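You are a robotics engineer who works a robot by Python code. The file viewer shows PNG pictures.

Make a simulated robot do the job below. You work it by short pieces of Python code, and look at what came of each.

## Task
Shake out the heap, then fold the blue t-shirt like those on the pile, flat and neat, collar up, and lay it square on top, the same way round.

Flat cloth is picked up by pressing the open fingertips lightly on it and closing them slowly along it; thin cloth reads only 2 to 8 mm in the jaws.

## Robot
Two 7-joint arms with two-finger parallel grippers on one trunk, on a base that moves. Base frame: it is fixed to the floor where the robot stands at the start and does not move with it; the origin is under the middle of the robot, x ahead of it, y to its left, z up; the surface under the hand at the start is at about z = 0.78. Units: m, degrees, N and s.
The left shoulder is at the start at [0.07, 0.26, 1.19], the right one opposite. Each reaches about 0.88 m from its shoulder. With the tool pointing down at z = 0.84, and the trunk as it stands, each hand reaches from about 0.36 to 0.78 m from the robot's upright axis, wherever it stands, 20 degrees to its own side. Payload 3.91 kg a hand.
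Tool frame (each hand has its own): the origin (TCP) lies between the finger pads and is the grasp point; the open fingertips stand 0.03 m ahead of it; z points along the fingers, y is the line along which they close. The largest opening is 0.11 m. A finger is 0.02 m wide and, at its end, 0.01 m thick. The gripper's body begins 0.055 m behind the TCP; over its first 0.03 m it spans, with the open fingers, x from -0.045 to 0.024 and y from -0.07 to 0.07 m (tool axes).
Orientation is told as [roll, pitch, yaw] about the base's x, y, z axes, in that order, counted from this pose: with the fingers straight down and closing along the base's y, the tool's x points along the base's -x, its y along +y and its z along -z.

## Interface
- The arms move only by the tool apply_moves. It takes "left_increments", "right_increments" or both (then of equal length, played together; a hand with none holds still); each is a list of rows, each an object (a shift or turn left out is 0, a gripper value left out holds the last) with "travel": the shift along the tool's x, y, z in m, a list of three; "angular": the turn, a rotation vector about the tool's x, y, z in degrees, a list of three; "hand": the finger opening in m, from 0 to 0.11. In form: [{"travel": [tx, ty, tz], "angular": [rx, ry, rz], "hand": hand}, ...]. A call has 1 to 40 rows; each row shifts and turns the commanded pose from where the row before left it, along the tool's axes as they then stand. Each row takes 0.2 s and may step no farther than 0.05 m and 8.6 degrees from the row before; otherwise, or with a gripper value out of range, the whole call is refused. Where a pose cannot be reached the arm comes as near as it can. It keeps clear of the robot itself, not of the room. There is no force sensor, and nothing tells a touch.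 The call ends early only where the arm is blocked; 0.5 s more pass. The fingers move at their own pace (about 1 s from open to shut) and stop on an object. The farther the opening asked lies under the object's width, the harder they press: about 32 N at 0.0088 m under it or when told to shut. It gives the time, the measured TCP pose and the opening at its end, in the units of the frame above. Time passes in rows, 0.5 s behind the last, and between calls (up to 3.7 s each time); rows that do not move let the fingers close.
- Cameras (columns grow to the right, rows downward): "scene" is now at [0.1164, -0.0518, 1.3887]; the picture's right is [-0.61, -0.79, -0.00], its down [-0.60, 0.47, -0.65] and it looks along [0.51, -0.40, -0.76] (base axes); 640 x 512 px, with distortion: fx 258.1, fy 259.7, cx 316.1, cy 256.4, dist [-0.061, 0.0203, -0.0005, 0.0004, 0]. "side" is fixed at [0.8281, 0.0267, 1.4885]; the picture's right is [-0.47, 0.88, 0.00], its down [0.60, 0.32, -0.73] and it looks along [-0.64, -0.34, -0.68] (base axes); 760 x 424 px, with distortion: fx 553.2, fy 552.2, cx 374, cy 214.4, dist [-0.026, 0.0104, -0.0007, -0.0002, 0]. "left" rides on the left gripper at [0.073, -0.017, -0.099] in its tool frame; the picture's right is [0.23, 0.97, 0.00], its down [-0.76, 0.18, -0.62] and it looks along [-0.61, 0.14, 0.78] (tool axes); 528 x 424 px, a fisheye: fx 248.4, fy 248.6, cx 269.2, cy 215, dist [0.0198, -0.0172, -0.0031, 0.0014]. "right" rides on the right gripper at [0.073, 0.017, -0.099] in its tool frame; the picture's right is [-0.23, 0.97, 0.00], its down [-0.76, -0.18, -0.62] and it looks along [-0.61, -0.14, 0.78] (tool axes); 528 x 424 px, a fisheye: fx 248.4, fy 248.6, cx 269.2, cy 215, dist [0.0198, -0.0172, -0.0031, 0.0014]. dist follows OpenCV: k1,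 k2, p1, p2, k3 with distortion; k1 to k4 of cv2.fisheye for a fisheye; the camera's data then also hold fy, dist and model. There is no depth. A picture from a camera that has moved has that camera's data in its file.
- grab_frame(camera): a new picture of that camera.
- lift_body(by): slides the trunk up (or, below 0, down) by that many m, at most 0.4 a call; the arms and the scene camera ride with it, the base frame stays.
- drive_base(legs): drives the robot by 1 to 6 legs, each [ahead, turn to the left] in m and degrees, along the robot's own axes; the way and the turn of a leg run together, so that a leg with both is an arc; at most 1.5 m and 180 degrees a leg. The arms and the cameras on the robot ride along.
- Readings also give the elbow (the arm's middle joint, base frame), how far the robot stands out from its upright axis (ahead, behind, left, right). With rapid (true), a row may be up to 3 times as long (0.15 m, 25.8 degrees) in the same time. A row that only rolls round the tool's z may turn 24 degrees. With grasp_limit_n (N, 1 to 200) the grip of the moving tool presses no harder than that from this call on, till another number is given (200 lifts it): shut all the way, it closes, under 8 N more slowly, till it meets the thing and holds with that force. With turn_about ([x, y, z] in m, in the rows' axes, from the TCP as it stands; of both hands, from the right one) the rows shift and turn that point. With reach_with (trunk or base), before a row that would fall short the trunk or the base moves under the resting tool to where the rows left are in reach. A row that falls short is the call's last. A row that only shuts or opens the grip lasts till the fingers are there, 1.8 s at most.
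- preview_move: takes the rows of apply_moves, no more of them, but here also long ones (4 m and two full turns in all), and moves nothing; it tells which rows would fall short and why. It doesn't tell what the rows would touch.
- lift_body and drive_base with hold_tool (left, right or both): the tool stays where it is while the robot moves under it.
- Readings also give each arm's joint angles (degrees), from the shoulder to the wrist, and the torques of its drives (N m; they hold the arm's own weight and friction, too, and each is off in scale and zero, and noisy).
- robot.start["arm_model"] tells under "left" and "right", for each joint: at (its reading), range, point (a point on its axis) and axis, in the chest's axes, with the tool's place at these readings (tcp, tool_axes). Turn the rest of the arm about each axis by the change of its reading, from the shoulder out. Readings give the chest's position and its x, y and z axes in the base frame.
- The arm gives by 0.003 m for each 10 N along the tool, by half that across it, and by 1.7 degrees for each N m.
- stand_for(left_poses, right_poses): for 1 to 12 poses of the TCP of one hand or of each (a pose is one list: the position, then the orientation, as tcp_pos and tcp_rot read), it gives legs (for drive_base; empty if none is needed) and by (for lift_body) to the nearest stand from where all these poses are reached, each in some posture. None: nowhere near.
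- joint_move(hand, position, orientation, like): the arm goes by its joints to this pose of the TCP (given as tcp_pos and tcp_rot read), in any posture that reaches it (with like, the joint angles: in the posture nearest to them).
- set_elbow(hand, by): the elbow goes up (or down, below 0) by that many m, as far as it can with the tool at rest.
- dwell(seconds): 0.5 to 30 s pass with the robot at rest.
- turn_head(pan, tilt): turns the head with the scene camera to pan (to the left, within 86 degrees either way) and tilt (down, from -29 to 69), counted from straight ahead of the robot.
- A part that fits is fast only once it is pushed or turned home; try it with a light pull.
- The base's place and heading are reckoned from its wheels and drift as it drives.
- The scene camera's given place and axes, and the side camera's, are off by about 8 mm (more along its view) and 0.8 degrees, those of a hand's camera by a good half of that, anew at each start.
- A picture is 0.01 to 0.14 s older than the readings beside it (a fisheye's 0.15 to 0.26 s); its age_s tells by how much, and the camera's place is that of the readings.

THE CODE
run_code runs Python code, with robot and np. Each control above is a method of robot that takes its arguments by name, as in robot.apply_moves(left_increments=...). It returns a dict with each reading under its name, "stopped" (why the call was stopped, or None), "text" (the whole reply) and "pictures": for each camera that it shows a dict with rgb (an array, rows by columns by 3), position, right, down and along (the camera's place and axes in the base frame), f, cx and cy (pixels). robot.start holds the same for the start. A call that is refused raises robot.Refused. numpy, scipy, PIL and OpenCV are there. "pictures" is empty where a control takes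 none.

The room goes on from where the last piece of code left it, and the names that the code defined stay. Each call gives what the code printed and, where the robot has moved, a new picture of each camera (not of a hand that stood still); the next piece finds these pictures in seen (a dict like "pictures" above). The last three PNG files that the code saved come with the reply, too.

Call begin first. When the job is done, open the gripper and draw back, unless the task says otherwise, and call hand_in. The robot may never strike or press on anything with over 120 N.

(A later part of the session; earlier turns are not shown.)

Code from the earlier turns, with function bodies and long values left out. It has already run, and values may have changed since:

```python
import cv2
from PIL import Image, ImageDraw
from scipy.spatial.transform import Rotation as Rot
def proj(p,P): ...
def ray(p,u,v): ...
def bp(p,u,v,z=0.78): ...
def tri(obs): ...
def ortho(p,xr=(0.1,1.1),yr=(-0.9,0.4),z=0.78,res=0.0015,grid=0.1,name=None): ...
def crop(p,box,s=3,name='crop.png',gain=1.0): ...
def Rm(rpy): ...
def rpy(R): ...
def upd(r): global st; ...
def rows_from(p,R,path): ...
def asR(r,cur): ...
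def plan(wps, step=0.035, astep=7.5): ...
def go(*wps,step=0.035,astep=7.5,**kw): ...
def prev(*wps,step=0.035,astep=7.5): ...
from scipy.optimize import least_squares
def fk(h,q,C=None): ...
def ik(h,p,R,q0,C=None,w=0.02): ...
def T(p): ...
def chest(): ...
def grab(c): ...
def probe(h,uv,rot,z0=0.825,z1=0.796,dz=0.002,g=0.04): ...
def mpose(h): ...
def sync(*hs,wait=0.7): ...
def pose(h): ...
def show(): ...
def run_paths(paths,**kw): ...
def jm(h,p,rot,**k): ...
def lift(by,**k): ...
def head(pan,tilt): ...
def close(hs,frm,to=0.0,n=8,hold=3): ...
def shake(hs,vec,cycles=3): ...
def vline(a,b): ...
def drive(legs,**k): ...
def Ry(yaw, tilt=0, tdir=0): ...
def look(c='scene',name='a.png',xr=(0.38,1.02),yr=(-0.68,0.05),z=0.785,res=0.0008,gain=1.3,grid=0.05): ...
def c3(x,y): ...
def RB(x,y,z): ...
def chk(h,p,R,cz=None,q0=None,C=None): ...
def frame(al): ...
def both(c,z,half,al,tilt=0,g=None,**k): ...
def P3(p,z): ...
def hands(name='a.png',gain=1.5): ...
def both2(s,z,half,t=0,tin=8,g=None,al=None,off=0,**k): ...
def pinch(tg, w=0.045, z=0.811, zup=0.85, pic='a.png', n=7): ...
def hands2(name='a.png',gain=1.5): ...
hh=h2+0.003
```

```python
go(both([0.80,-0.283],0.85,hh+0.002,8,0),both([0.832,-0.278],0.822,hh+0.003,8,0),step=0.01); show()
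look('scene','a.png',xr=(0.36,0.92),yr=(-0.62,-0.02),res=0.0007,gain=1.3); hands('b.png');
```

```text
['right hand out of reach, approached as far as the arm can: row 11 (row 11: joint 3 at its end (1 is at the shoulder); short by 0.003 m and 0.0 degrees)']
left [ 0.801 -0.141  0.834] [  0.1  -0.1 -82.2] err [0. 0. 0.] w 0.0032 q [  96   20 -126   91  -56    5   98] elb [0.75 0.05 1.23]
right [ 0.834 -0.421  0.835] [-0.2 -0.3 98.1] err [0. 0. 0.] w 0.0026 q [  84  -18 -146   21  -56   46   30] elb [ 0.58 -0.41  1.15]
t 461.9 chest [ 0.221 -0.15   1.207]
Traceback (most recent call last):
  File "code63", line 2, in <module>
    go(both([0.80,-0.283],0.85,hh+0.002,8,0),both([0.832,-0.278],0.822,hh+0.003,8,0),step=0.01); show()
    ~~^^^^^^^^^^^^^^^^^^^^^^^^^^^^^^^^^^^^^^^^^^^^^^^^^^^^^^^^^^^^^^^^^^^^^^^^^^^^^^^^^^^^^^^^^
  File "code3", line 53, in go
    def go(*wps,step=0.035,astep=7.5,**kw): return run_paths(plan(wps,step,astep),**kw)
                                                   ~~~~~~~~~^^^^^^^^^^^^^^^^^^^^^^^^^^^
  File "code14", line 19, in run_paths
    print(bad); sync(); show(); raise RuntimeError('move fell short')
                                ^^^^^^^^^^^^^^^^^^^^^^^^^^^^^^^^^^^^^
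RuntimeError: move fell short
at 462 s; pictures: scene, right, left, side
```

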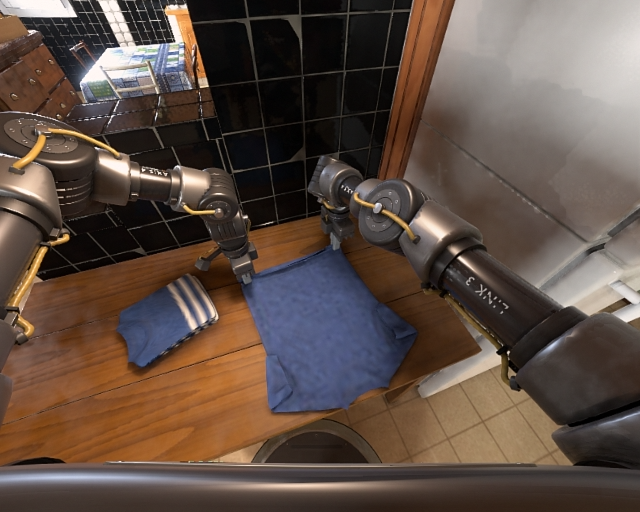

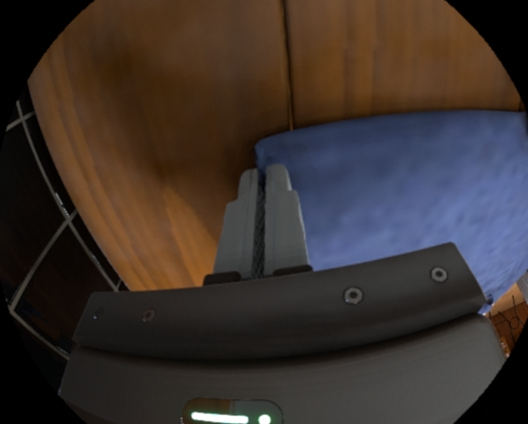

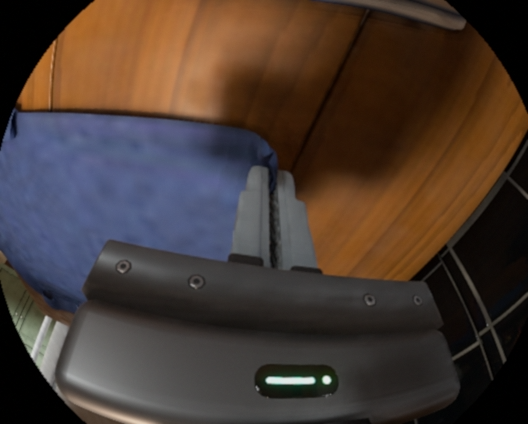

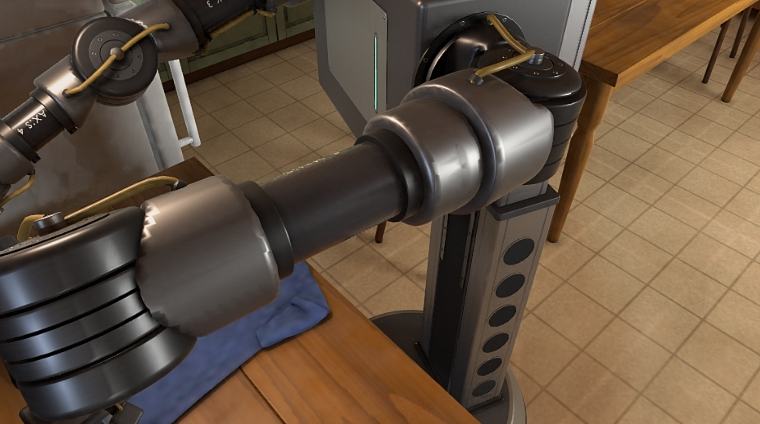

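```python
drive([[0,14]],hold_tool='both'); show()
go(both([0.84,-0.277],0.822,hh+0.003,8,0),step=0.01); show()
head(-12,55)
look('scene','a.png',xr=(0.36,0.92),yr=(-0.62,-0.02),res=0.0007,gain=1.3); hands('b.png');
```

```text
left [ 0.8   -0.14   0.833] [ -0.2  -0.  -81.9] err [0. 0. 0.] w 0.0032 q [  93   -1 -124   70  -58   14   88] elb [0.69 0.04 1.21]
right [ 0.835 -0.419  0.833] [-0.1 -0.1 98.2] err [0. 0. 0.] w 0.0026 q [  89   15 -116   60  -66   12   35] elb [ 0.63 -0.52  1.18]
t 465.6 chest [ 0.222 -0.15   1.205]
left [ 0.821 -0.136  0.824] [  0.3  -0.2 -81.9] err [0.2 0.9 1.6] w 0.0032 q [  92   -2 -126   64  -57   16   84] elb [0.69 0.03 1.2 ]
right [ 0.859 -0.417  0.822] [-0.1 -0.1 98.2] err [-0.2  0.1  0.2] w 0.0026 q [  87    9 -119   46  -65   17   29] elb [ 0.64 -0.48  1.17]
t 466.8 chest [ 0.222 -0.15   1.205]
at 468 s; pictures: scene, right, left, side, a.png, b.png
```

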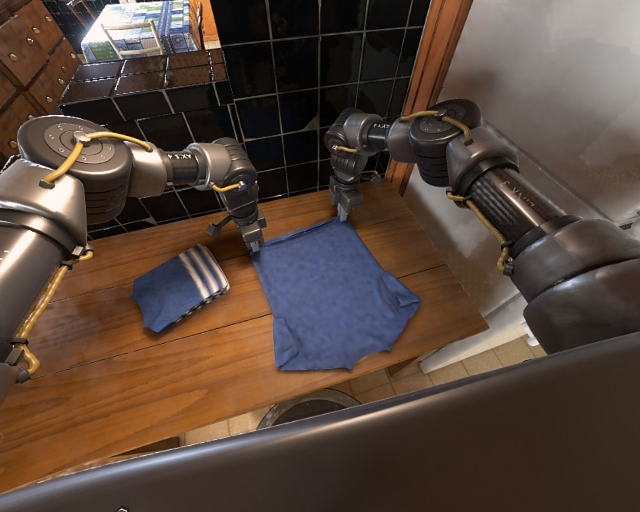

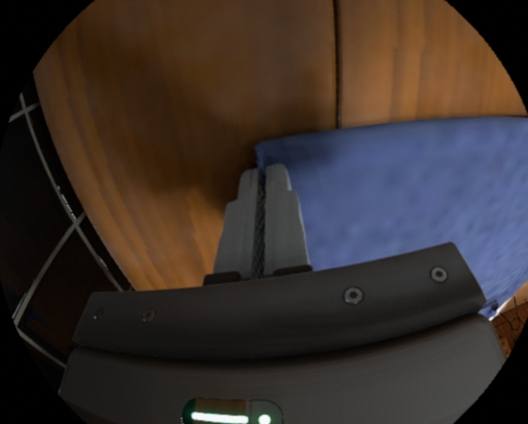

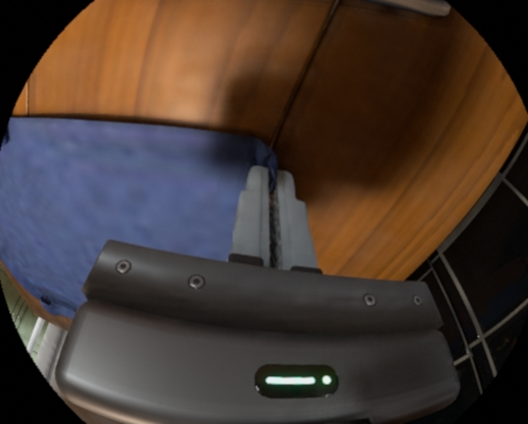

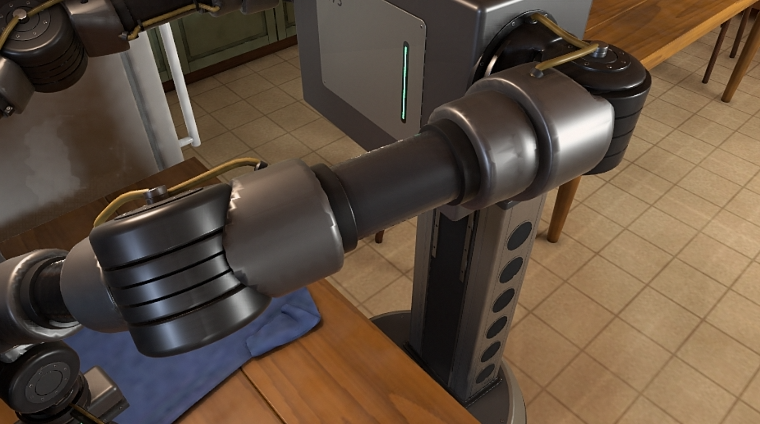

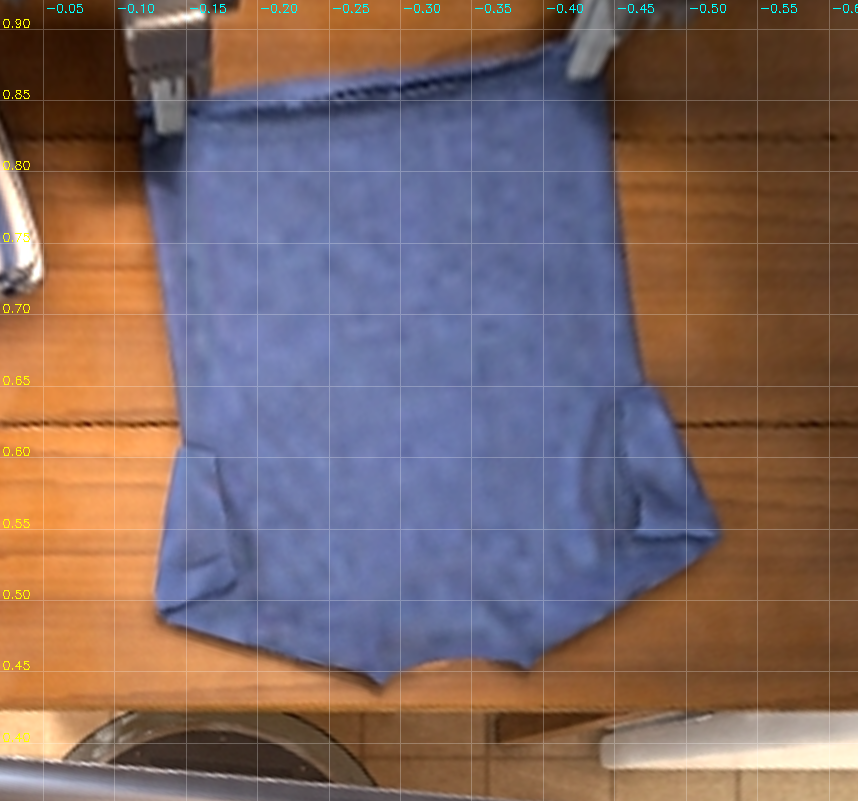

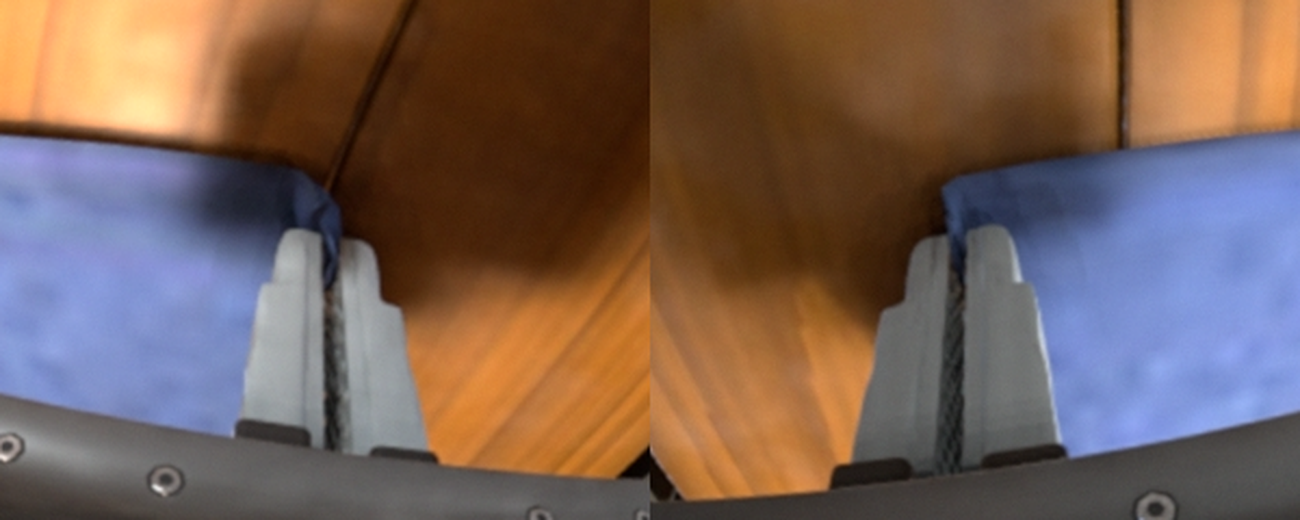

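```python
go(dict(left=(None,None,0.02),right=(None,None,0.02),n=4))
go(both([0.845,-0.276],0.8185,hh+0.002,8,8,0.02),both([0.875,-0.272],0.8185,hh+0.002,8,14,0.02),step=0.01)
go(both([0.86,-0.274],0.87,hh,8,14,0.02),both([0.76,-0.29],0.95,hh,8,0,0.11),step=0.025)
upd(robot.dwell(seconds=0.7)); show()
PL=look('left','a.png',xr=(0.62,0.92),yr=(-0.42,-0.05),res=0.0004,gain=1.4,grid=0.02)
PR=look('right','b.png',xr=(0.62,0.92),yr=(-0.55,-0.2),res=0.0004,gain=1.7,grid=0.02)
```

```text
left [ 0.74  -0.152  0.951] [  0.1  -0.2 -81.8] err [-0.6  0.7  1.2] w 0.1093 q [ 106    3 -114   92  -66   15  102] elb [0.68 0.06 1.3 ]
right [ 0.78  -0.427  0.952] [-0.2 -0.1 98. ] err [ 0.4 -0.3  1.9] w 0.1097 q [ 104   24 -116   87  -71   14   50] elb [ 0.6  -0.58  1.28]
t 478.9 chest [ 0.222 -0.149  1.208]
at 479 s; pictures: scene, right, left, side, a.png, b.png
```

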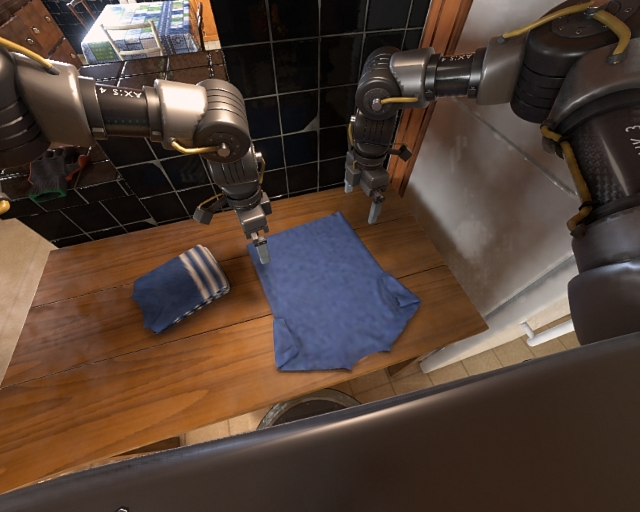

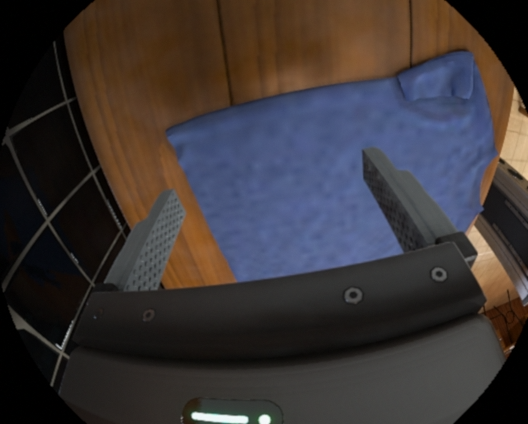

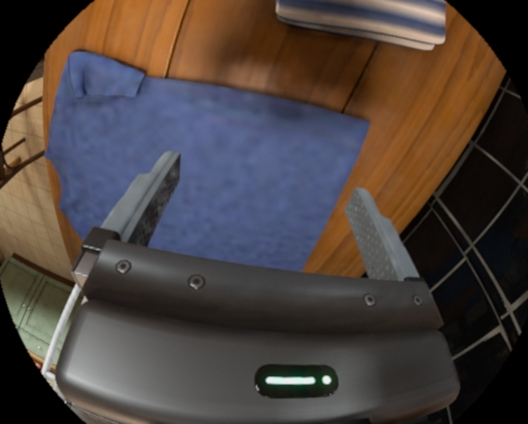

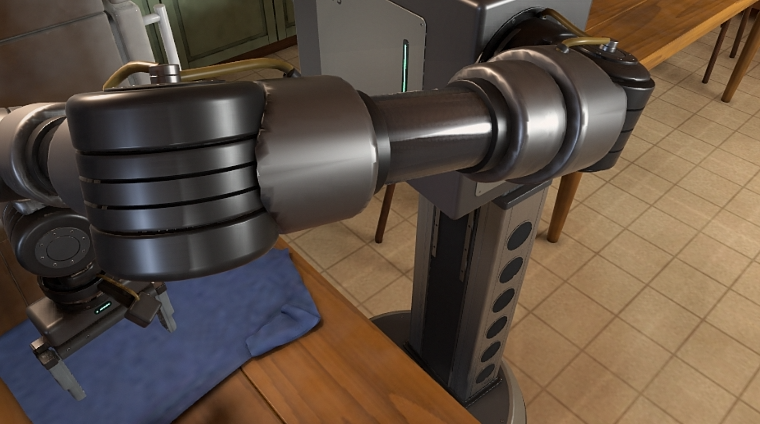

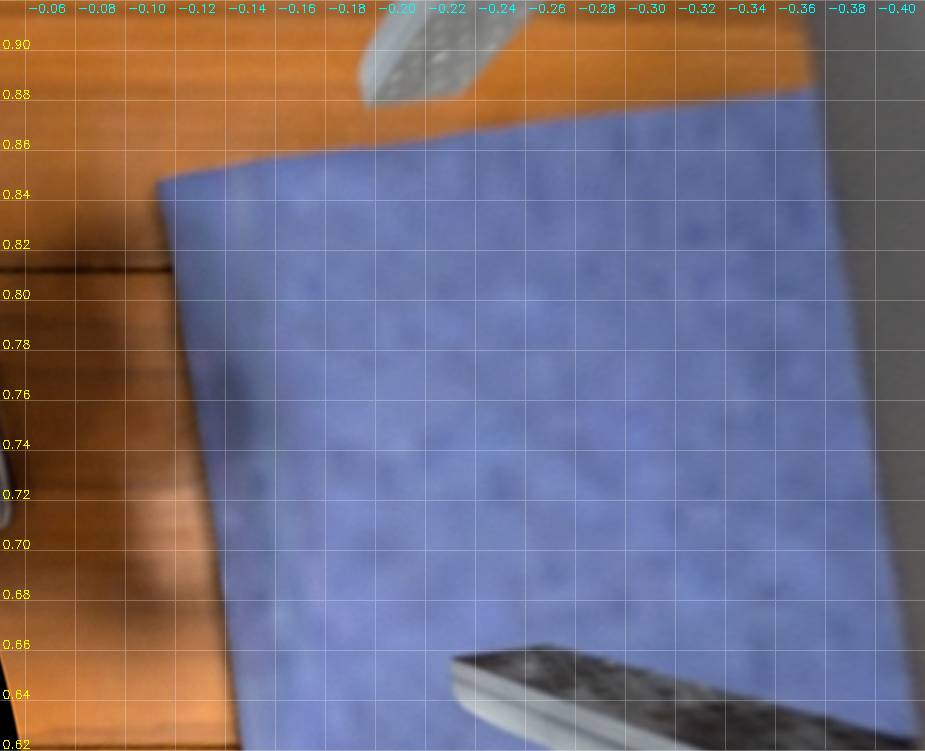

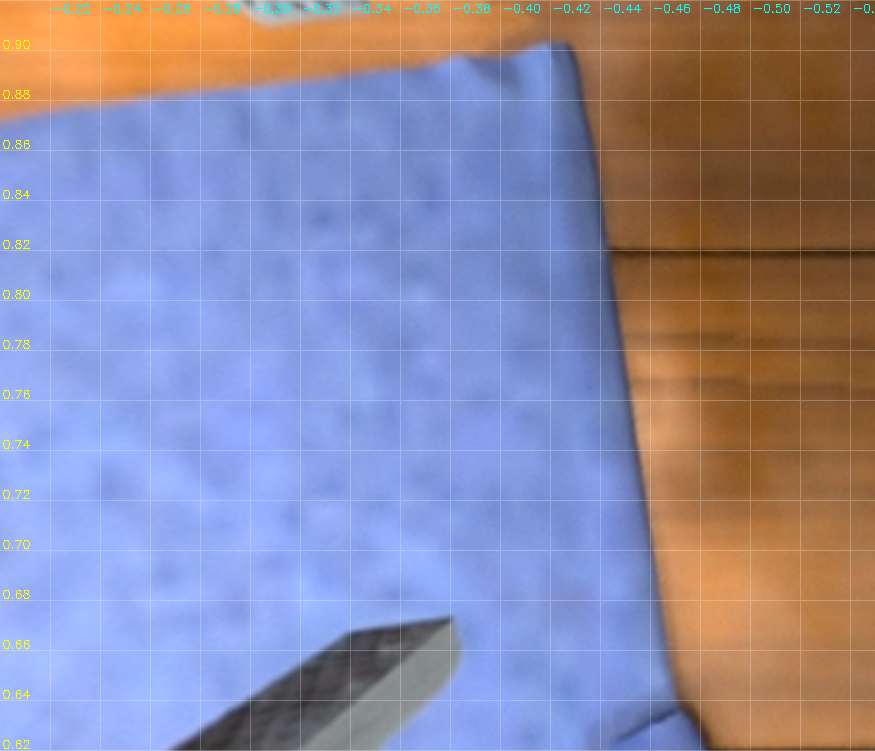

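```python
go(both([0.76,-0.22],0.97,hh,8,0))
drive([[0,-14],[-0.11,0]])
go(dict(left=([0.55,-0.19,0.91],[0,0,-100]),right=([0.60,-0.44,0.91],[0,0,110])))
head(0,55); upd(robot.dwell(seconds=0.7)); show()
PL=look('left','a.png',xr=(0.42,0.68),yr=(-0.35,-0.05),res=0.00035,gain=1.4,grid=0.02)
PR=look('right','b.png',xr=(0.42,0.70),yr=(-0.58,-0.28),res=0.00035,gain=1.7,grid=0.02)
```

```text
left [ 0.55  -0.192  0.911] [   0.2    0.  -100.1] err [-0.4 -2.3  0.7] w 0.1093 q [ 102    8 -113  113  -66    3  112] elb [0.63 0.01 1.27]
right [ 0.602 -0.442  0.911] [ -0.   -0.1 110.1] err [ 1.5 -1.5  0.9] w 0.1097 q [ 102   15 -119   88  -64   12   34] elb [ 0.42 -0.57  1.27]
t 487.2 chest [ 0.119 -0.115  1.207]
at 487 s; pictures: scene, right, left, side, a.png, b.png
```

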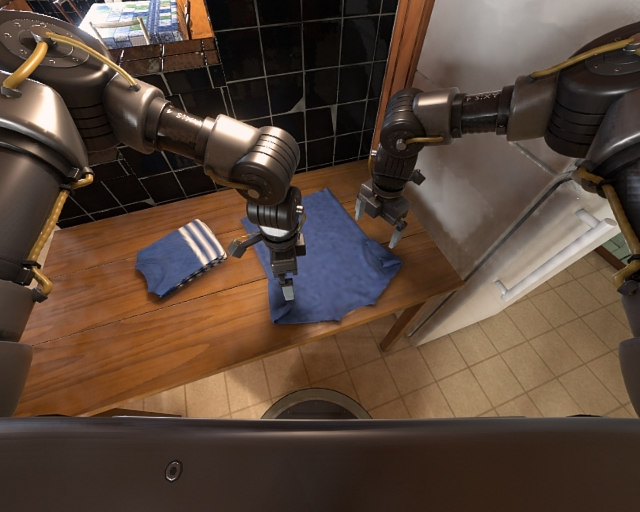

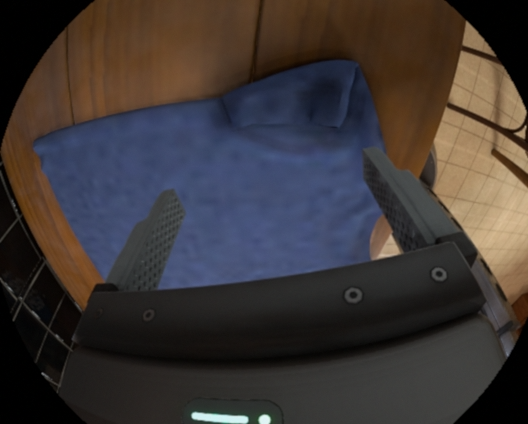

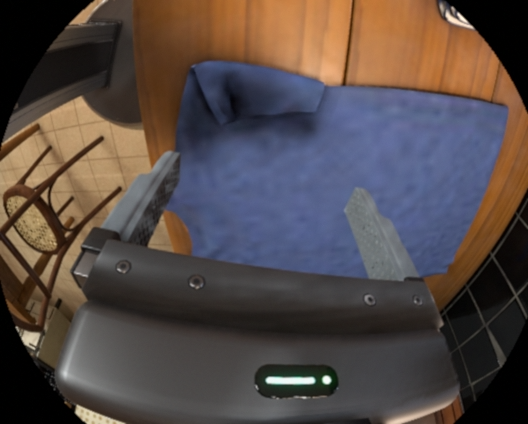

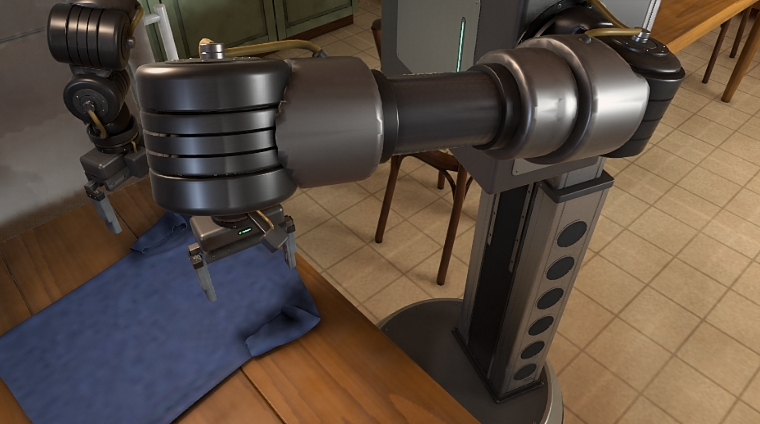

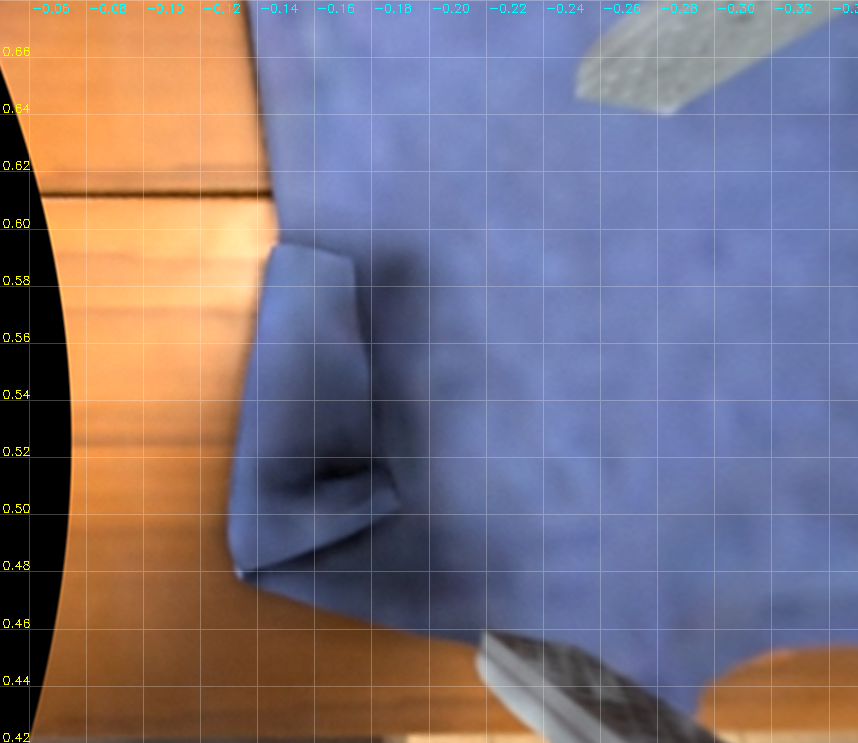

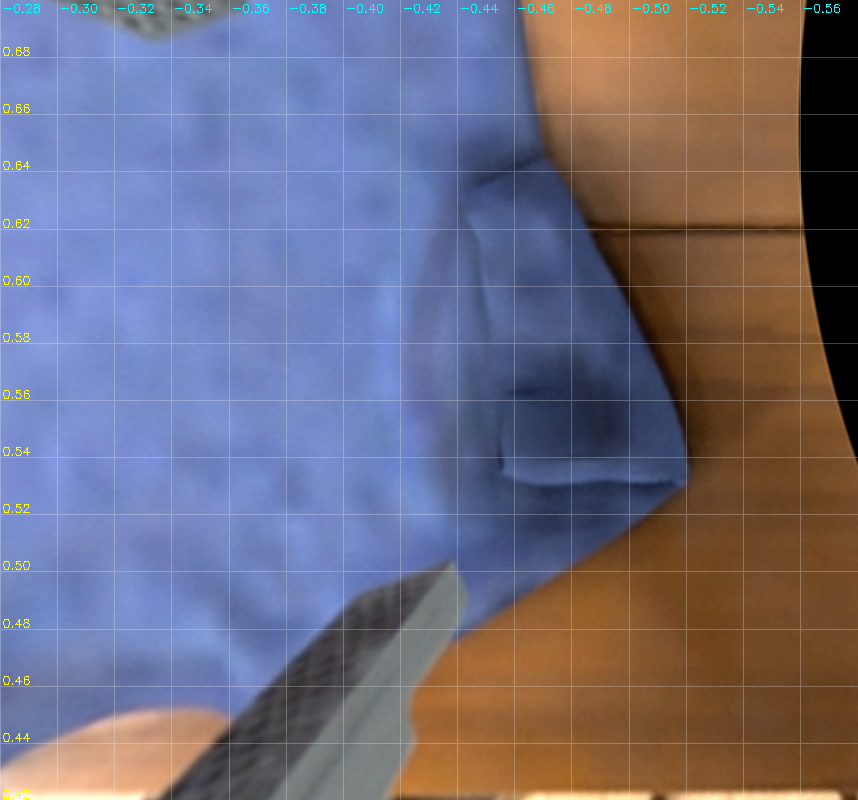

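```python
go(dict(left=([0.533,-0.218,0.85],[0,0,-97],0.04),right=([0.568,-0.415,0.85],[0,0,110],0.04)),dict(left=(None,),n=3))
go(dict(left=([0.533,-0.218,0.8155],),right=([0.568,-0.415,0.8155],),step=0.012),dict(left=(None,),n=2)); show()
go(dict(left=([0.541,-0.15,0.8155],),right=([0.591,-0.48,0.8155],),step=0.01))
hands('a.png')
go(dict(left=([0.549,-0.09,0.816],),right=([0.612,-0.54,0.816],),step=0.01),dict(left=(None,),n=2)); show()
hands('b.png');
```

```text
left [ 0.532 -0.219  0.815] [  0.2   0.1 -97.1] err [-1.3 -0.9 -0.3] w 0.04 q [  91    1 -119  103  -62   -6  112] elb [ 0.62 -0.04  1.19]
right [ 0.567 -0.417  0.815] [ -0.1   0.1 110. ] err [-1.3 -2.2 -0.1] w 0.0402 q [  92   14 -121   92  -59    1   38] elb [ 0.43 -0.56  1.2 ]
t 490.0 chest [ 0.118 -0.115  1.205]
left [ 0.548 -0.091  0.816] [  0.2   0.1 -97.3] err [-1.3 -1.5  0.1] w 0.04 q [  90   19 -124  118  -59  -16  106] elb [0.65 0.08 1.2 ]
right [ 0.612 -0.541  0.818] [ -0.1   0.1 110.1] err [-0.2 -0.8  2. ] w 0.0402 q [  90   19 -125   70  -56   11   15] elb [ 0.41 -0.59  1.2 ]
t 493.9 chest [ 0.117 -0.115  1.223]
at 494 s; pictures: scene, right, left, side, a.png, b.png
```

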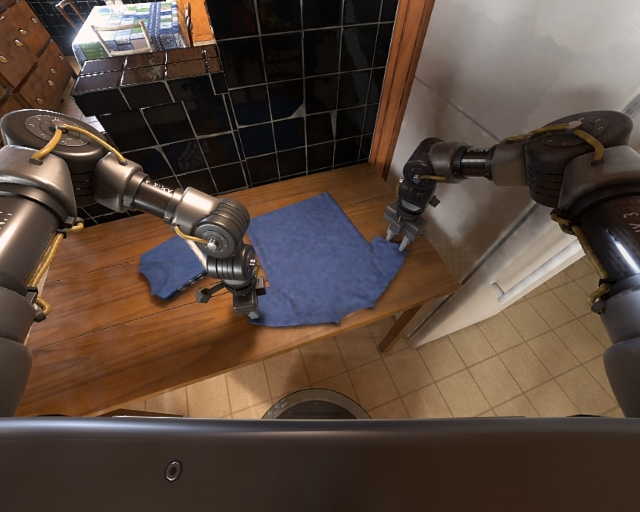

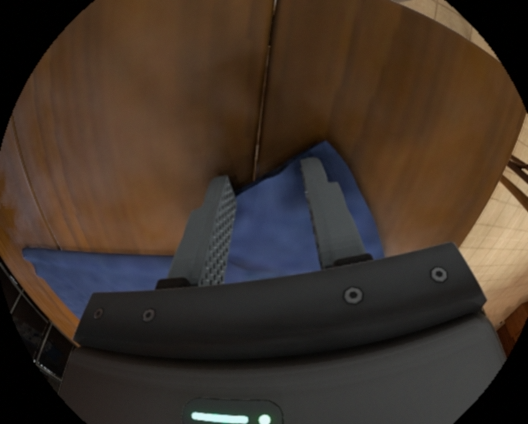

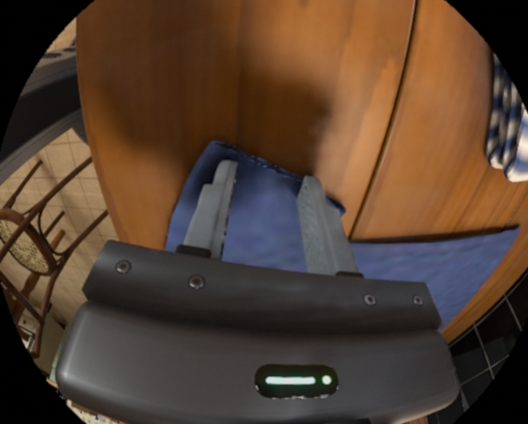

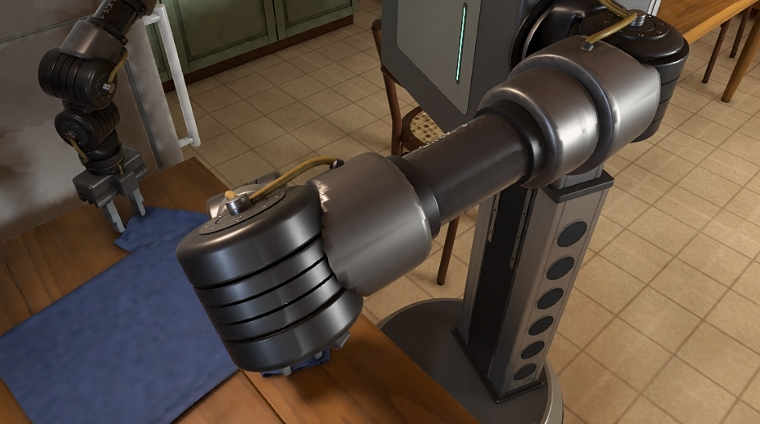

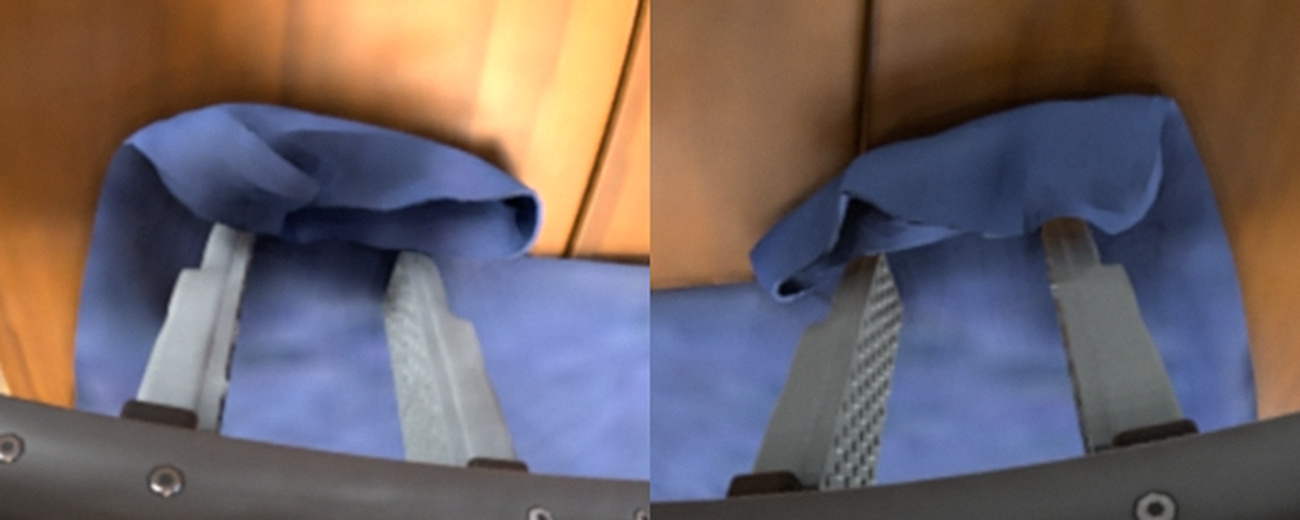

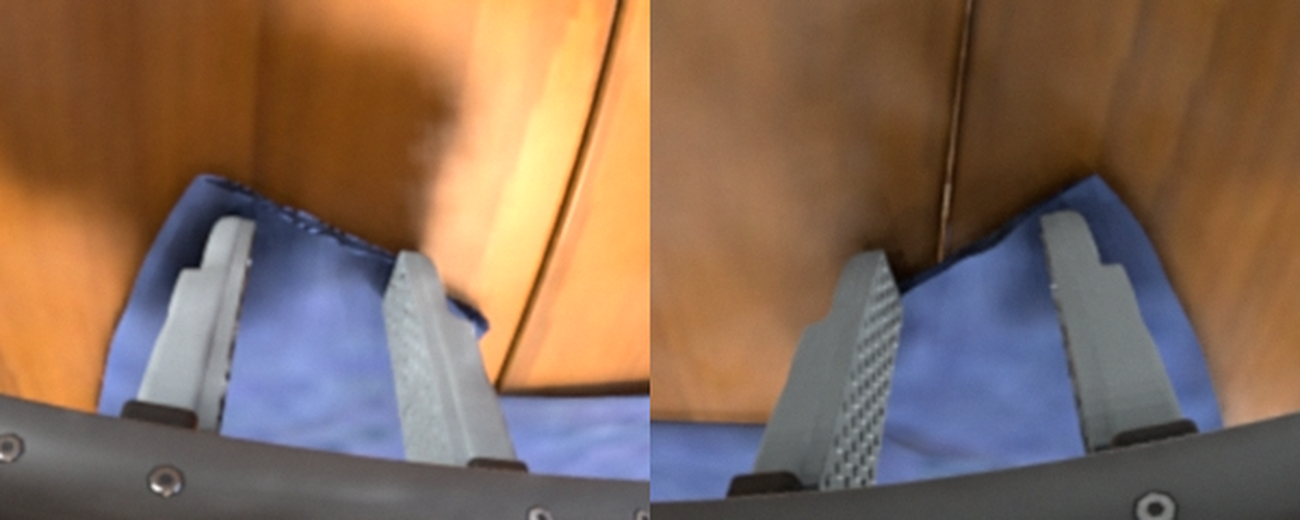

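```python
go(dict(left=([0.549,-0.09,0.87],),right=([0.612,-0.54,0.87],),step=0.02))
go(dict(left=([0.62,0.10,1.0],[0,0,-100],0.11),right=([0.58,-0.45,1.0],[0,0,100],0.11)))
CAL=[]
def snap(c):
    upd(robot.dwell(seconds=0.6)); p=grab(c); p['cam']=c; CAL.append(p); return p
snap('scene'); snap('right')
for p,y in(([0.60,-0.30,1.0],150),([0.66,-0.28,0.97],190),([0.58,-0.20,1.0],260),([0.52,-0.34,0.92],200)):
    go(dict(right=(p,[0,0,y]))); snap('right')
go(dict(right=([0.56,-0.40,1.0],[0,0,140])),dict(right=([0.52,-0.46,1.05],[0,0,90])))
for p,y in(([0.62,-0.15,1.0],-100),([0.72,-0.22,0.97],-170),([0.56,-0.18,0.93],-150),([0.66,-0.22,1.0],-240)):
    go(dict(left=(p,[0,0,y]))); snap('left')
go(dict(left=([0.66,-0.1,1.0],[0,0,-160])),dict(left=([0.62,0.10,1.02],[0,0,-100]))); snap('left'); snap('scene')
def blue(rgb):
    r=rgb.astype(np.float32); return ((r[...,2]-r[...,0])/(r[...,2]+r[...,0]+20))
ims=[np.asarray(Image.fromarray(p['rgb']).resize((400,320))) for p in CAL]
Image.fromarray(np.vstack([np.hstack(ims[i:i+4]) for i in(0,4,8)])).save('a.png'); print(len(CAL))
```

```text
off left [-0.007 -0.002 -0.002] 0.3
12
at 531 s; pictures: scene, right, left, side, a.png
```

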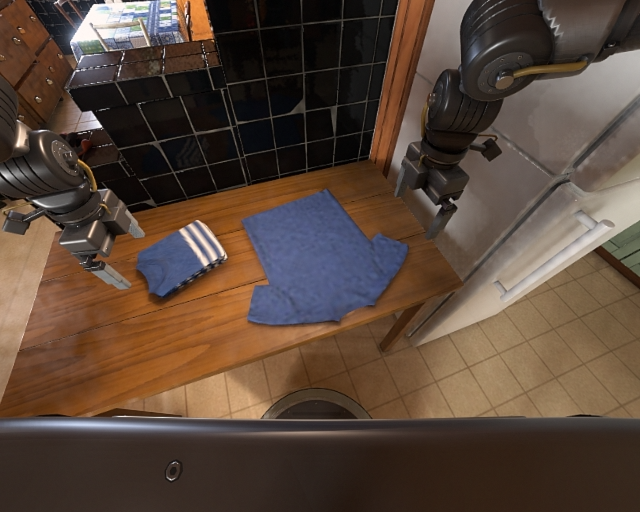

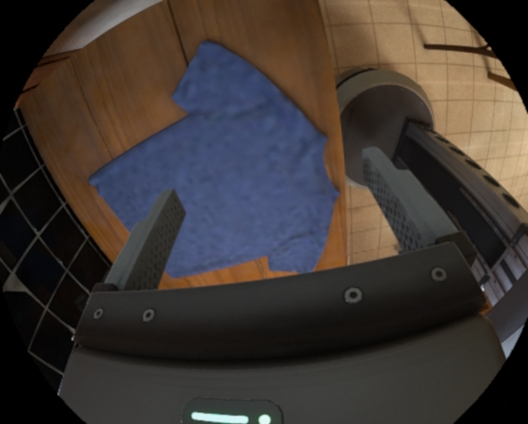

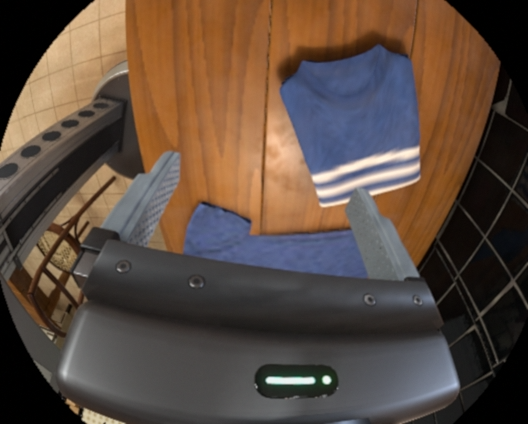

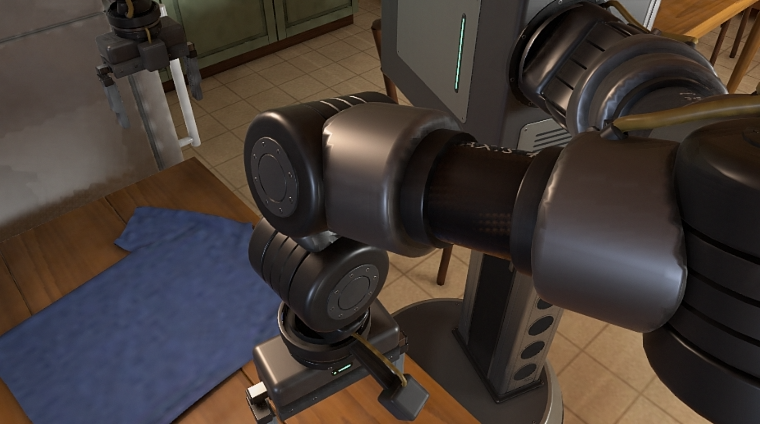

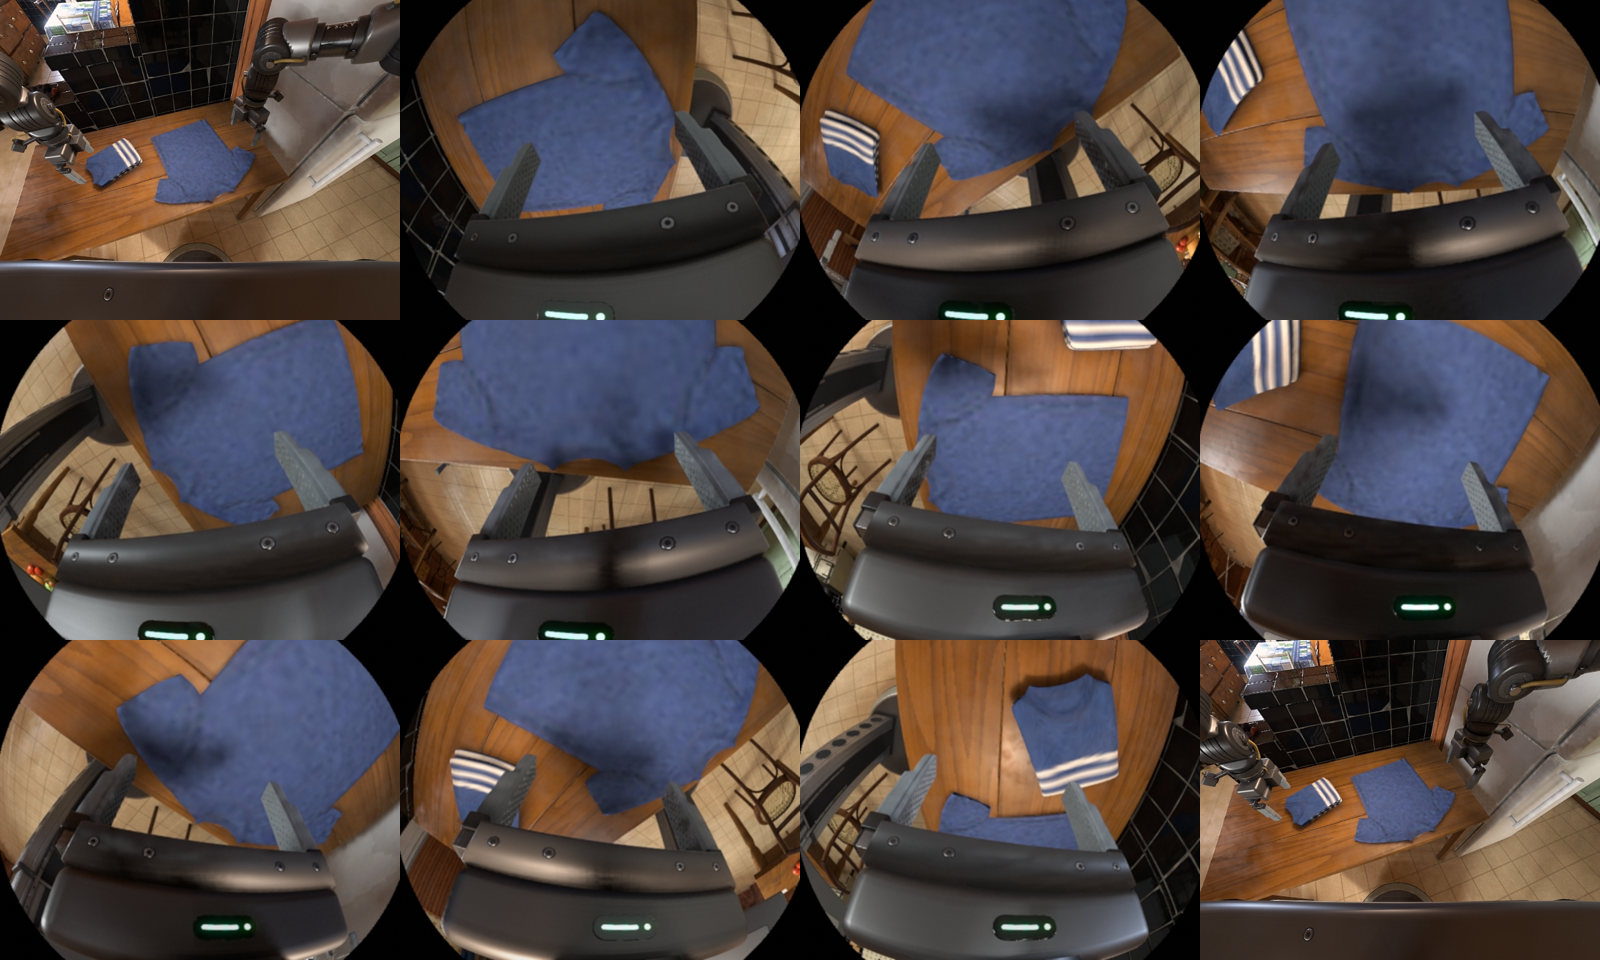

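```python
from scipy.spatial import cKDTree
def rays_cam(p,uv):
    K=np.array([[p['f'],0,p['cx']],[0,p['fy'],p['cy']],[0,0,1.]]); pts=np.asarray(uv,float).reshape(-1,1,2)
    a=(cv2.fisheye.undistortPoints if p['model']=='fisheye' else cv2.undistortPoints)(pts,K,np.array(p['dist'],float)).reshape(-1,2)
    return np.c_[a,np.ones(len(a))]
def campose(p,x=np.zeros(6)):
    R=np.array([p['right'],p['down'],p['along']]).T
    return p['position']+R@x[:3],R@Rot.from_rotvec(x[3:]).as_matrix()
def onplane(p,d,z,x=np.zeros(6)):
    o,R=campose(p,x); D=d@R.T; return (o+D*((z-o[2])/D[:,2])[:,None])[:,:2]
def edge_pts(p,S=4):
    rgb=cv2.resize(cv2.GaussianBlur(p['rgb'],(0,0),0.7),None,fx=S,fy=S,interpolation=cv2.INTER_CUBIC).astype(np.float32)
    d=rgb[...,2]-rgb[...,0]; b=blue(rgb)
    m=(d>-8).astype(np.uint8)
    k=np.ones((5*S,5*S),np.uint8)
    nb=cv2.dilate(b,k)>0.22; nw=cv2.erode(b,k)<-0.35
    e=(m-cv2.erode(m,np.ones((3,3),np.uint8)))>0
    yy,xx=np.nonzero(e&nb&nw); uv=np.c_[(xx+0.5)/S-0.5,(yy+0.5)/S-0.5]
    if p['model']=='fisheye': uv=uv[np.hypot(uv[:,0]-p['cx'],uv[:,1]-p['cy'])<240]
    return uv
E=[]
for p in CAL:
    d=rays_cam(p,edge_pts(p)); X=onplane(p,d,0.784)
    ok=(X[:,0]>0.4)&(X[:,0]<0.93)&(X[:,1]>-0.6)&(X[:,1]<-0.05)&~((X[:,0]>0.65)&(X[:,1]>-0.09))
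    E.append(d[ok]); 
print([len(e) for e in E])
cams=['left','right','scene']
def allpts(x): return [onplane(p,e,0.784,x[6*cams.index(p['cam']):][:6]) for p,e in zip(CAL,E)]
def drawpts(Xs,name):
    im=np.zeros((800,800,3),np.uint8)
    for p,X in zip(CAL,Xs):
        c={'left':(255,60,60),'right':(60,255,60),'scene':(90,120,255)}[p['cam']]
        r=((0.95-X[:,0])/0.0007).astype(int); cc=((-0.04-X[:,1])/0.0007).astype(int); ok=(r>=0)&(r<800)&(cc>=0)&(cc<800); im[r[ok],cc[ok]]=c
    Image.fromarray(im).save(name)
x=np.zeros(18); drawpts(allpts(x),'a.png')
sig=np.r_[[0.004]*3,[0.007]*3,[0.004]*3,[0.007]*3,[0.008]*3,[0.014]*3]
for it in range(8):
    Xs=allpts(x); pairs=[]
    for i in range(len(CAL)):
        for j in range(len(CAL)):
            if i==j: continue
            tr=cKDTree(Xs[j]); ii=np.arange(0,len(Xs[i]),25); dd,jj=tr.query(Xs[i][ii]); ok=dd<(0.02 if it<3 else 0.006)
            ii,jj=ii[ok],jj[ok]; ns=[];keep=[]
            for a,b in zip(ii,jj):
                nb=Xs[j][tr.query_ball_point(Xs[j][b],0.008)]; 
                if len(nb)<6: continue
                w,v=np.linalg.eigh(np.cov(nb.T))
                if w[0]<0.05*w[1] and abs((Xs[i][a]-Xs[j][b])@v[:,1])<0.002: ns.append(v[:,0]); keep.append((a,b))
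            if keep: pairs.append((i,j,np.array(keep),np.array(ns)))
    def f(y):
        Y=allpts(y); return np.r_[np.concatenate([((Y[i][k[:,0]]-Y[j][k[:,1]])*n).sum(1) for i,j,k,n in pairs])/0.002*0.15,y/sig]
    s=least_squares(f,x,x_scale=sig); x=s.x
print('rms mm',np.sqrt(np.mean((s.fun[:-18]/0.15*2)**2))); print(x.reshape(3,6)*[1000,1000,1000,57.3,57.3,57.3]); drawpts(allpts(x),'b.png')
```

```text
[561, 766, 378, 532, 1133, 537, 405, 901, 786, 435, 52, 642]
rms mm 1.4037480216658653
[[-0.099  0.29  -2.794 -0.121  0.243  0.216]
 [ 1.105 -3.901  9.34   0.321 -0.1    0.024]
 [-0.085  5.117 -3.747 -0.584 -0.124 -0.385]]
at 531 s; pictures: a.png, b.png
```

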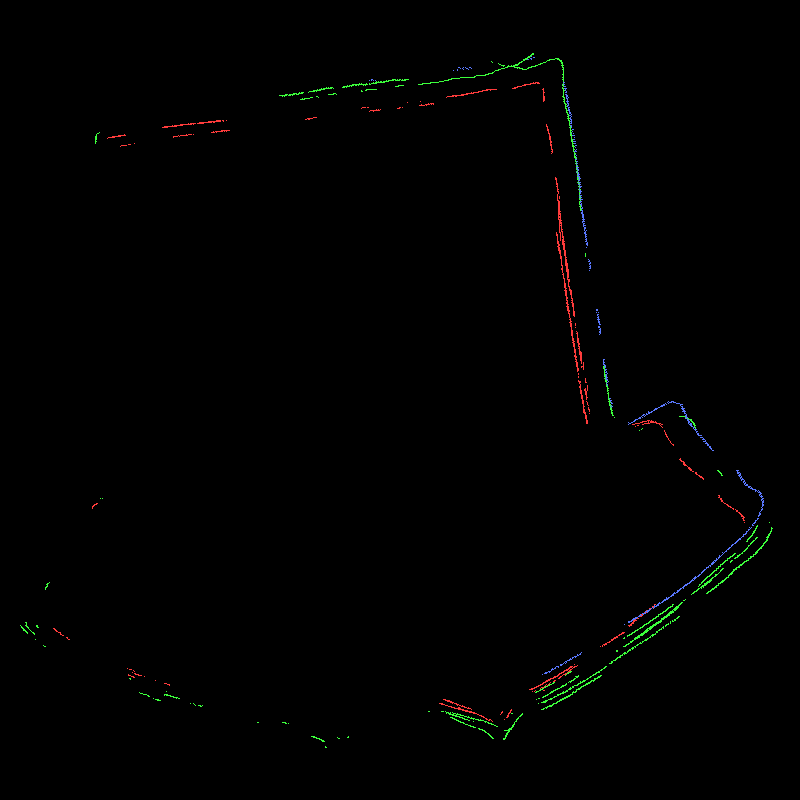

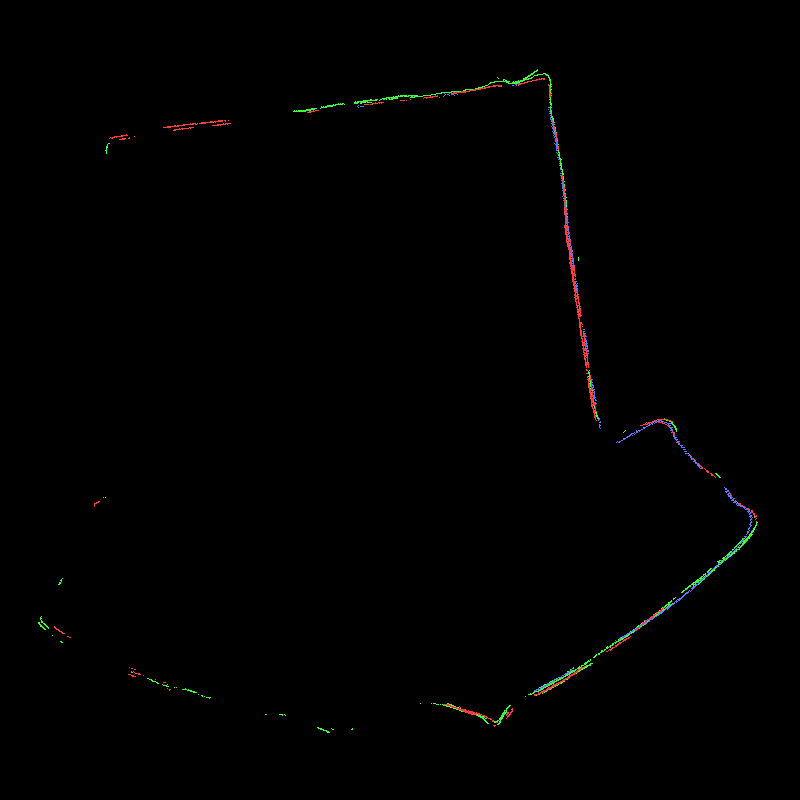

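```python
def edge_pts(p,S=4):
    rgb=cv2.resize(cv2.GaussianBlur(p['rgb'],(0,0),0.7),None,fx=S,fy=S,interpolation=cv2.INTER_CUBIC).astype(np.float32)
    d=rgb[...,2]-rgb[...,0]; b=blue(rgb)
    k=cv2.getStructuringElement(cv2.MORPH_ELLIPSE,(9*S+1,9*S+1))
    hi=cv2.dilate(b,k); lo=cv2.erode(b,k)
    m=(b>(hi+lo)/2).astype(np.uint8)
    e=(m-cv2.erode(m,np.ones((3,3),np.uint8)))>0
    yy,xx=np.nonzero(e&(hi>0.19)&(lo<-0.25)); uv=np.c_[(xx+0.5)/S-0.5,(yy+0.5)/S-0.5]
    if p['model']=='fisheye': uv=uv[np.hypot(uv[:,0]-p['cx'],uv[:,1]-p['cy'])<245]
    return uv
E=[]
for p in CAL:
    d=rays_cam(p,edge_pts(p)); X=onplane(p,d,0.784)
    ok=(X[:,0]>0.4)&(X[:,0]<0.93)&(X[:,1]>-0.6)&(X[:,1]<-0.05)&~((X[:,0]>0.65)&(X[:,1]>-0.09))
    E.append(d[ok]); 
print([len(e) for e in E])
for it in range(6):
    Xs=allpts(x); pairs=[]
    for i in range(len(CAL)):
        for j in range(len(CAL)):
            if i==j: continue
            tr=cKDTree(Xs[j]); ii=np.arange(0,len(Xs[i]),40); dd,jj=tr.query(Xs[i][ii]); ok=dd<(0.012 if it<2 else 0.006)
            ii,jj=ii[ok],jj[ok]; ns=[];keep=[]
            for a,b in zip(ii,jj):
                nb=Xs[j][tr.query_ball_point(Xs[j][b],0.008)]; 
                if len(nb)<6: continue
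                w,v=np.linalg.eigh(np.cov(nb.T))
                if w[0]<0.05*w[1] and abs((Xs[i][a]-Xs[j][b])@v[:,1])<0.002: ns.append(v[:,0]); keep.append((a,b))
            if keep: pairs.append((i,j,np.array(keep),np.array(ns)))
    def f(y):
        Y=allpts(y); return np.r_[np.concatenate([((Y[i][k[:,0]]-Y[j][k[:,1]])*n).sum(1) for i,j,k,n in pairs])/0.002*0.12,y/sig]
    s=least_squares(f,x,x_scale=sig); x=s.x
print('rms mm',np.sqrt(np.mean((s.fun[:-18]/0.12*2)**2))); print(x.reshape(3,6)*[1000,1000,1000,57.3,57.3,57.3]); drawpts(allpts(x),'b.png')
CORR={c:x[6*i:6*i+6].copy() for i,c in enumerate(cams)}
def fix(p,c):
    if c not in CORR or p.get('fixed'): return p
    o,R=campose(p,CORR[c]); q=dict(p); q.update(position=o,right=R[:,0],down=R[:,1],along=R[:,2],fixed=True,cam=c); return q
def grab(c): return fix(T(robot.grab_frame(camera=c)['pictures'][c]),c)
look('scene','a.png',xr=(0.38,0.94),yr=(-0.62,-0.02),z=0.784,res=0.0006,gain=1.2,grid=0.05);
```

```text
[2127, 3927, 2412, 2662, 3253, 2764, 2293, 2257, 3062, 2231, 623, 2096]
rms mm 1.9869488056005629
[[-1.003 -1.911 -3.745 -0.208  0.275  0.612]
 [ 0.48  -4.008 10.     0.253  0.059 -0.051]
 [ 1.268  1.159  0.282 -0.759 -0.132 -0.065]]
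at 531 s; pictures: b.png, a.png
```

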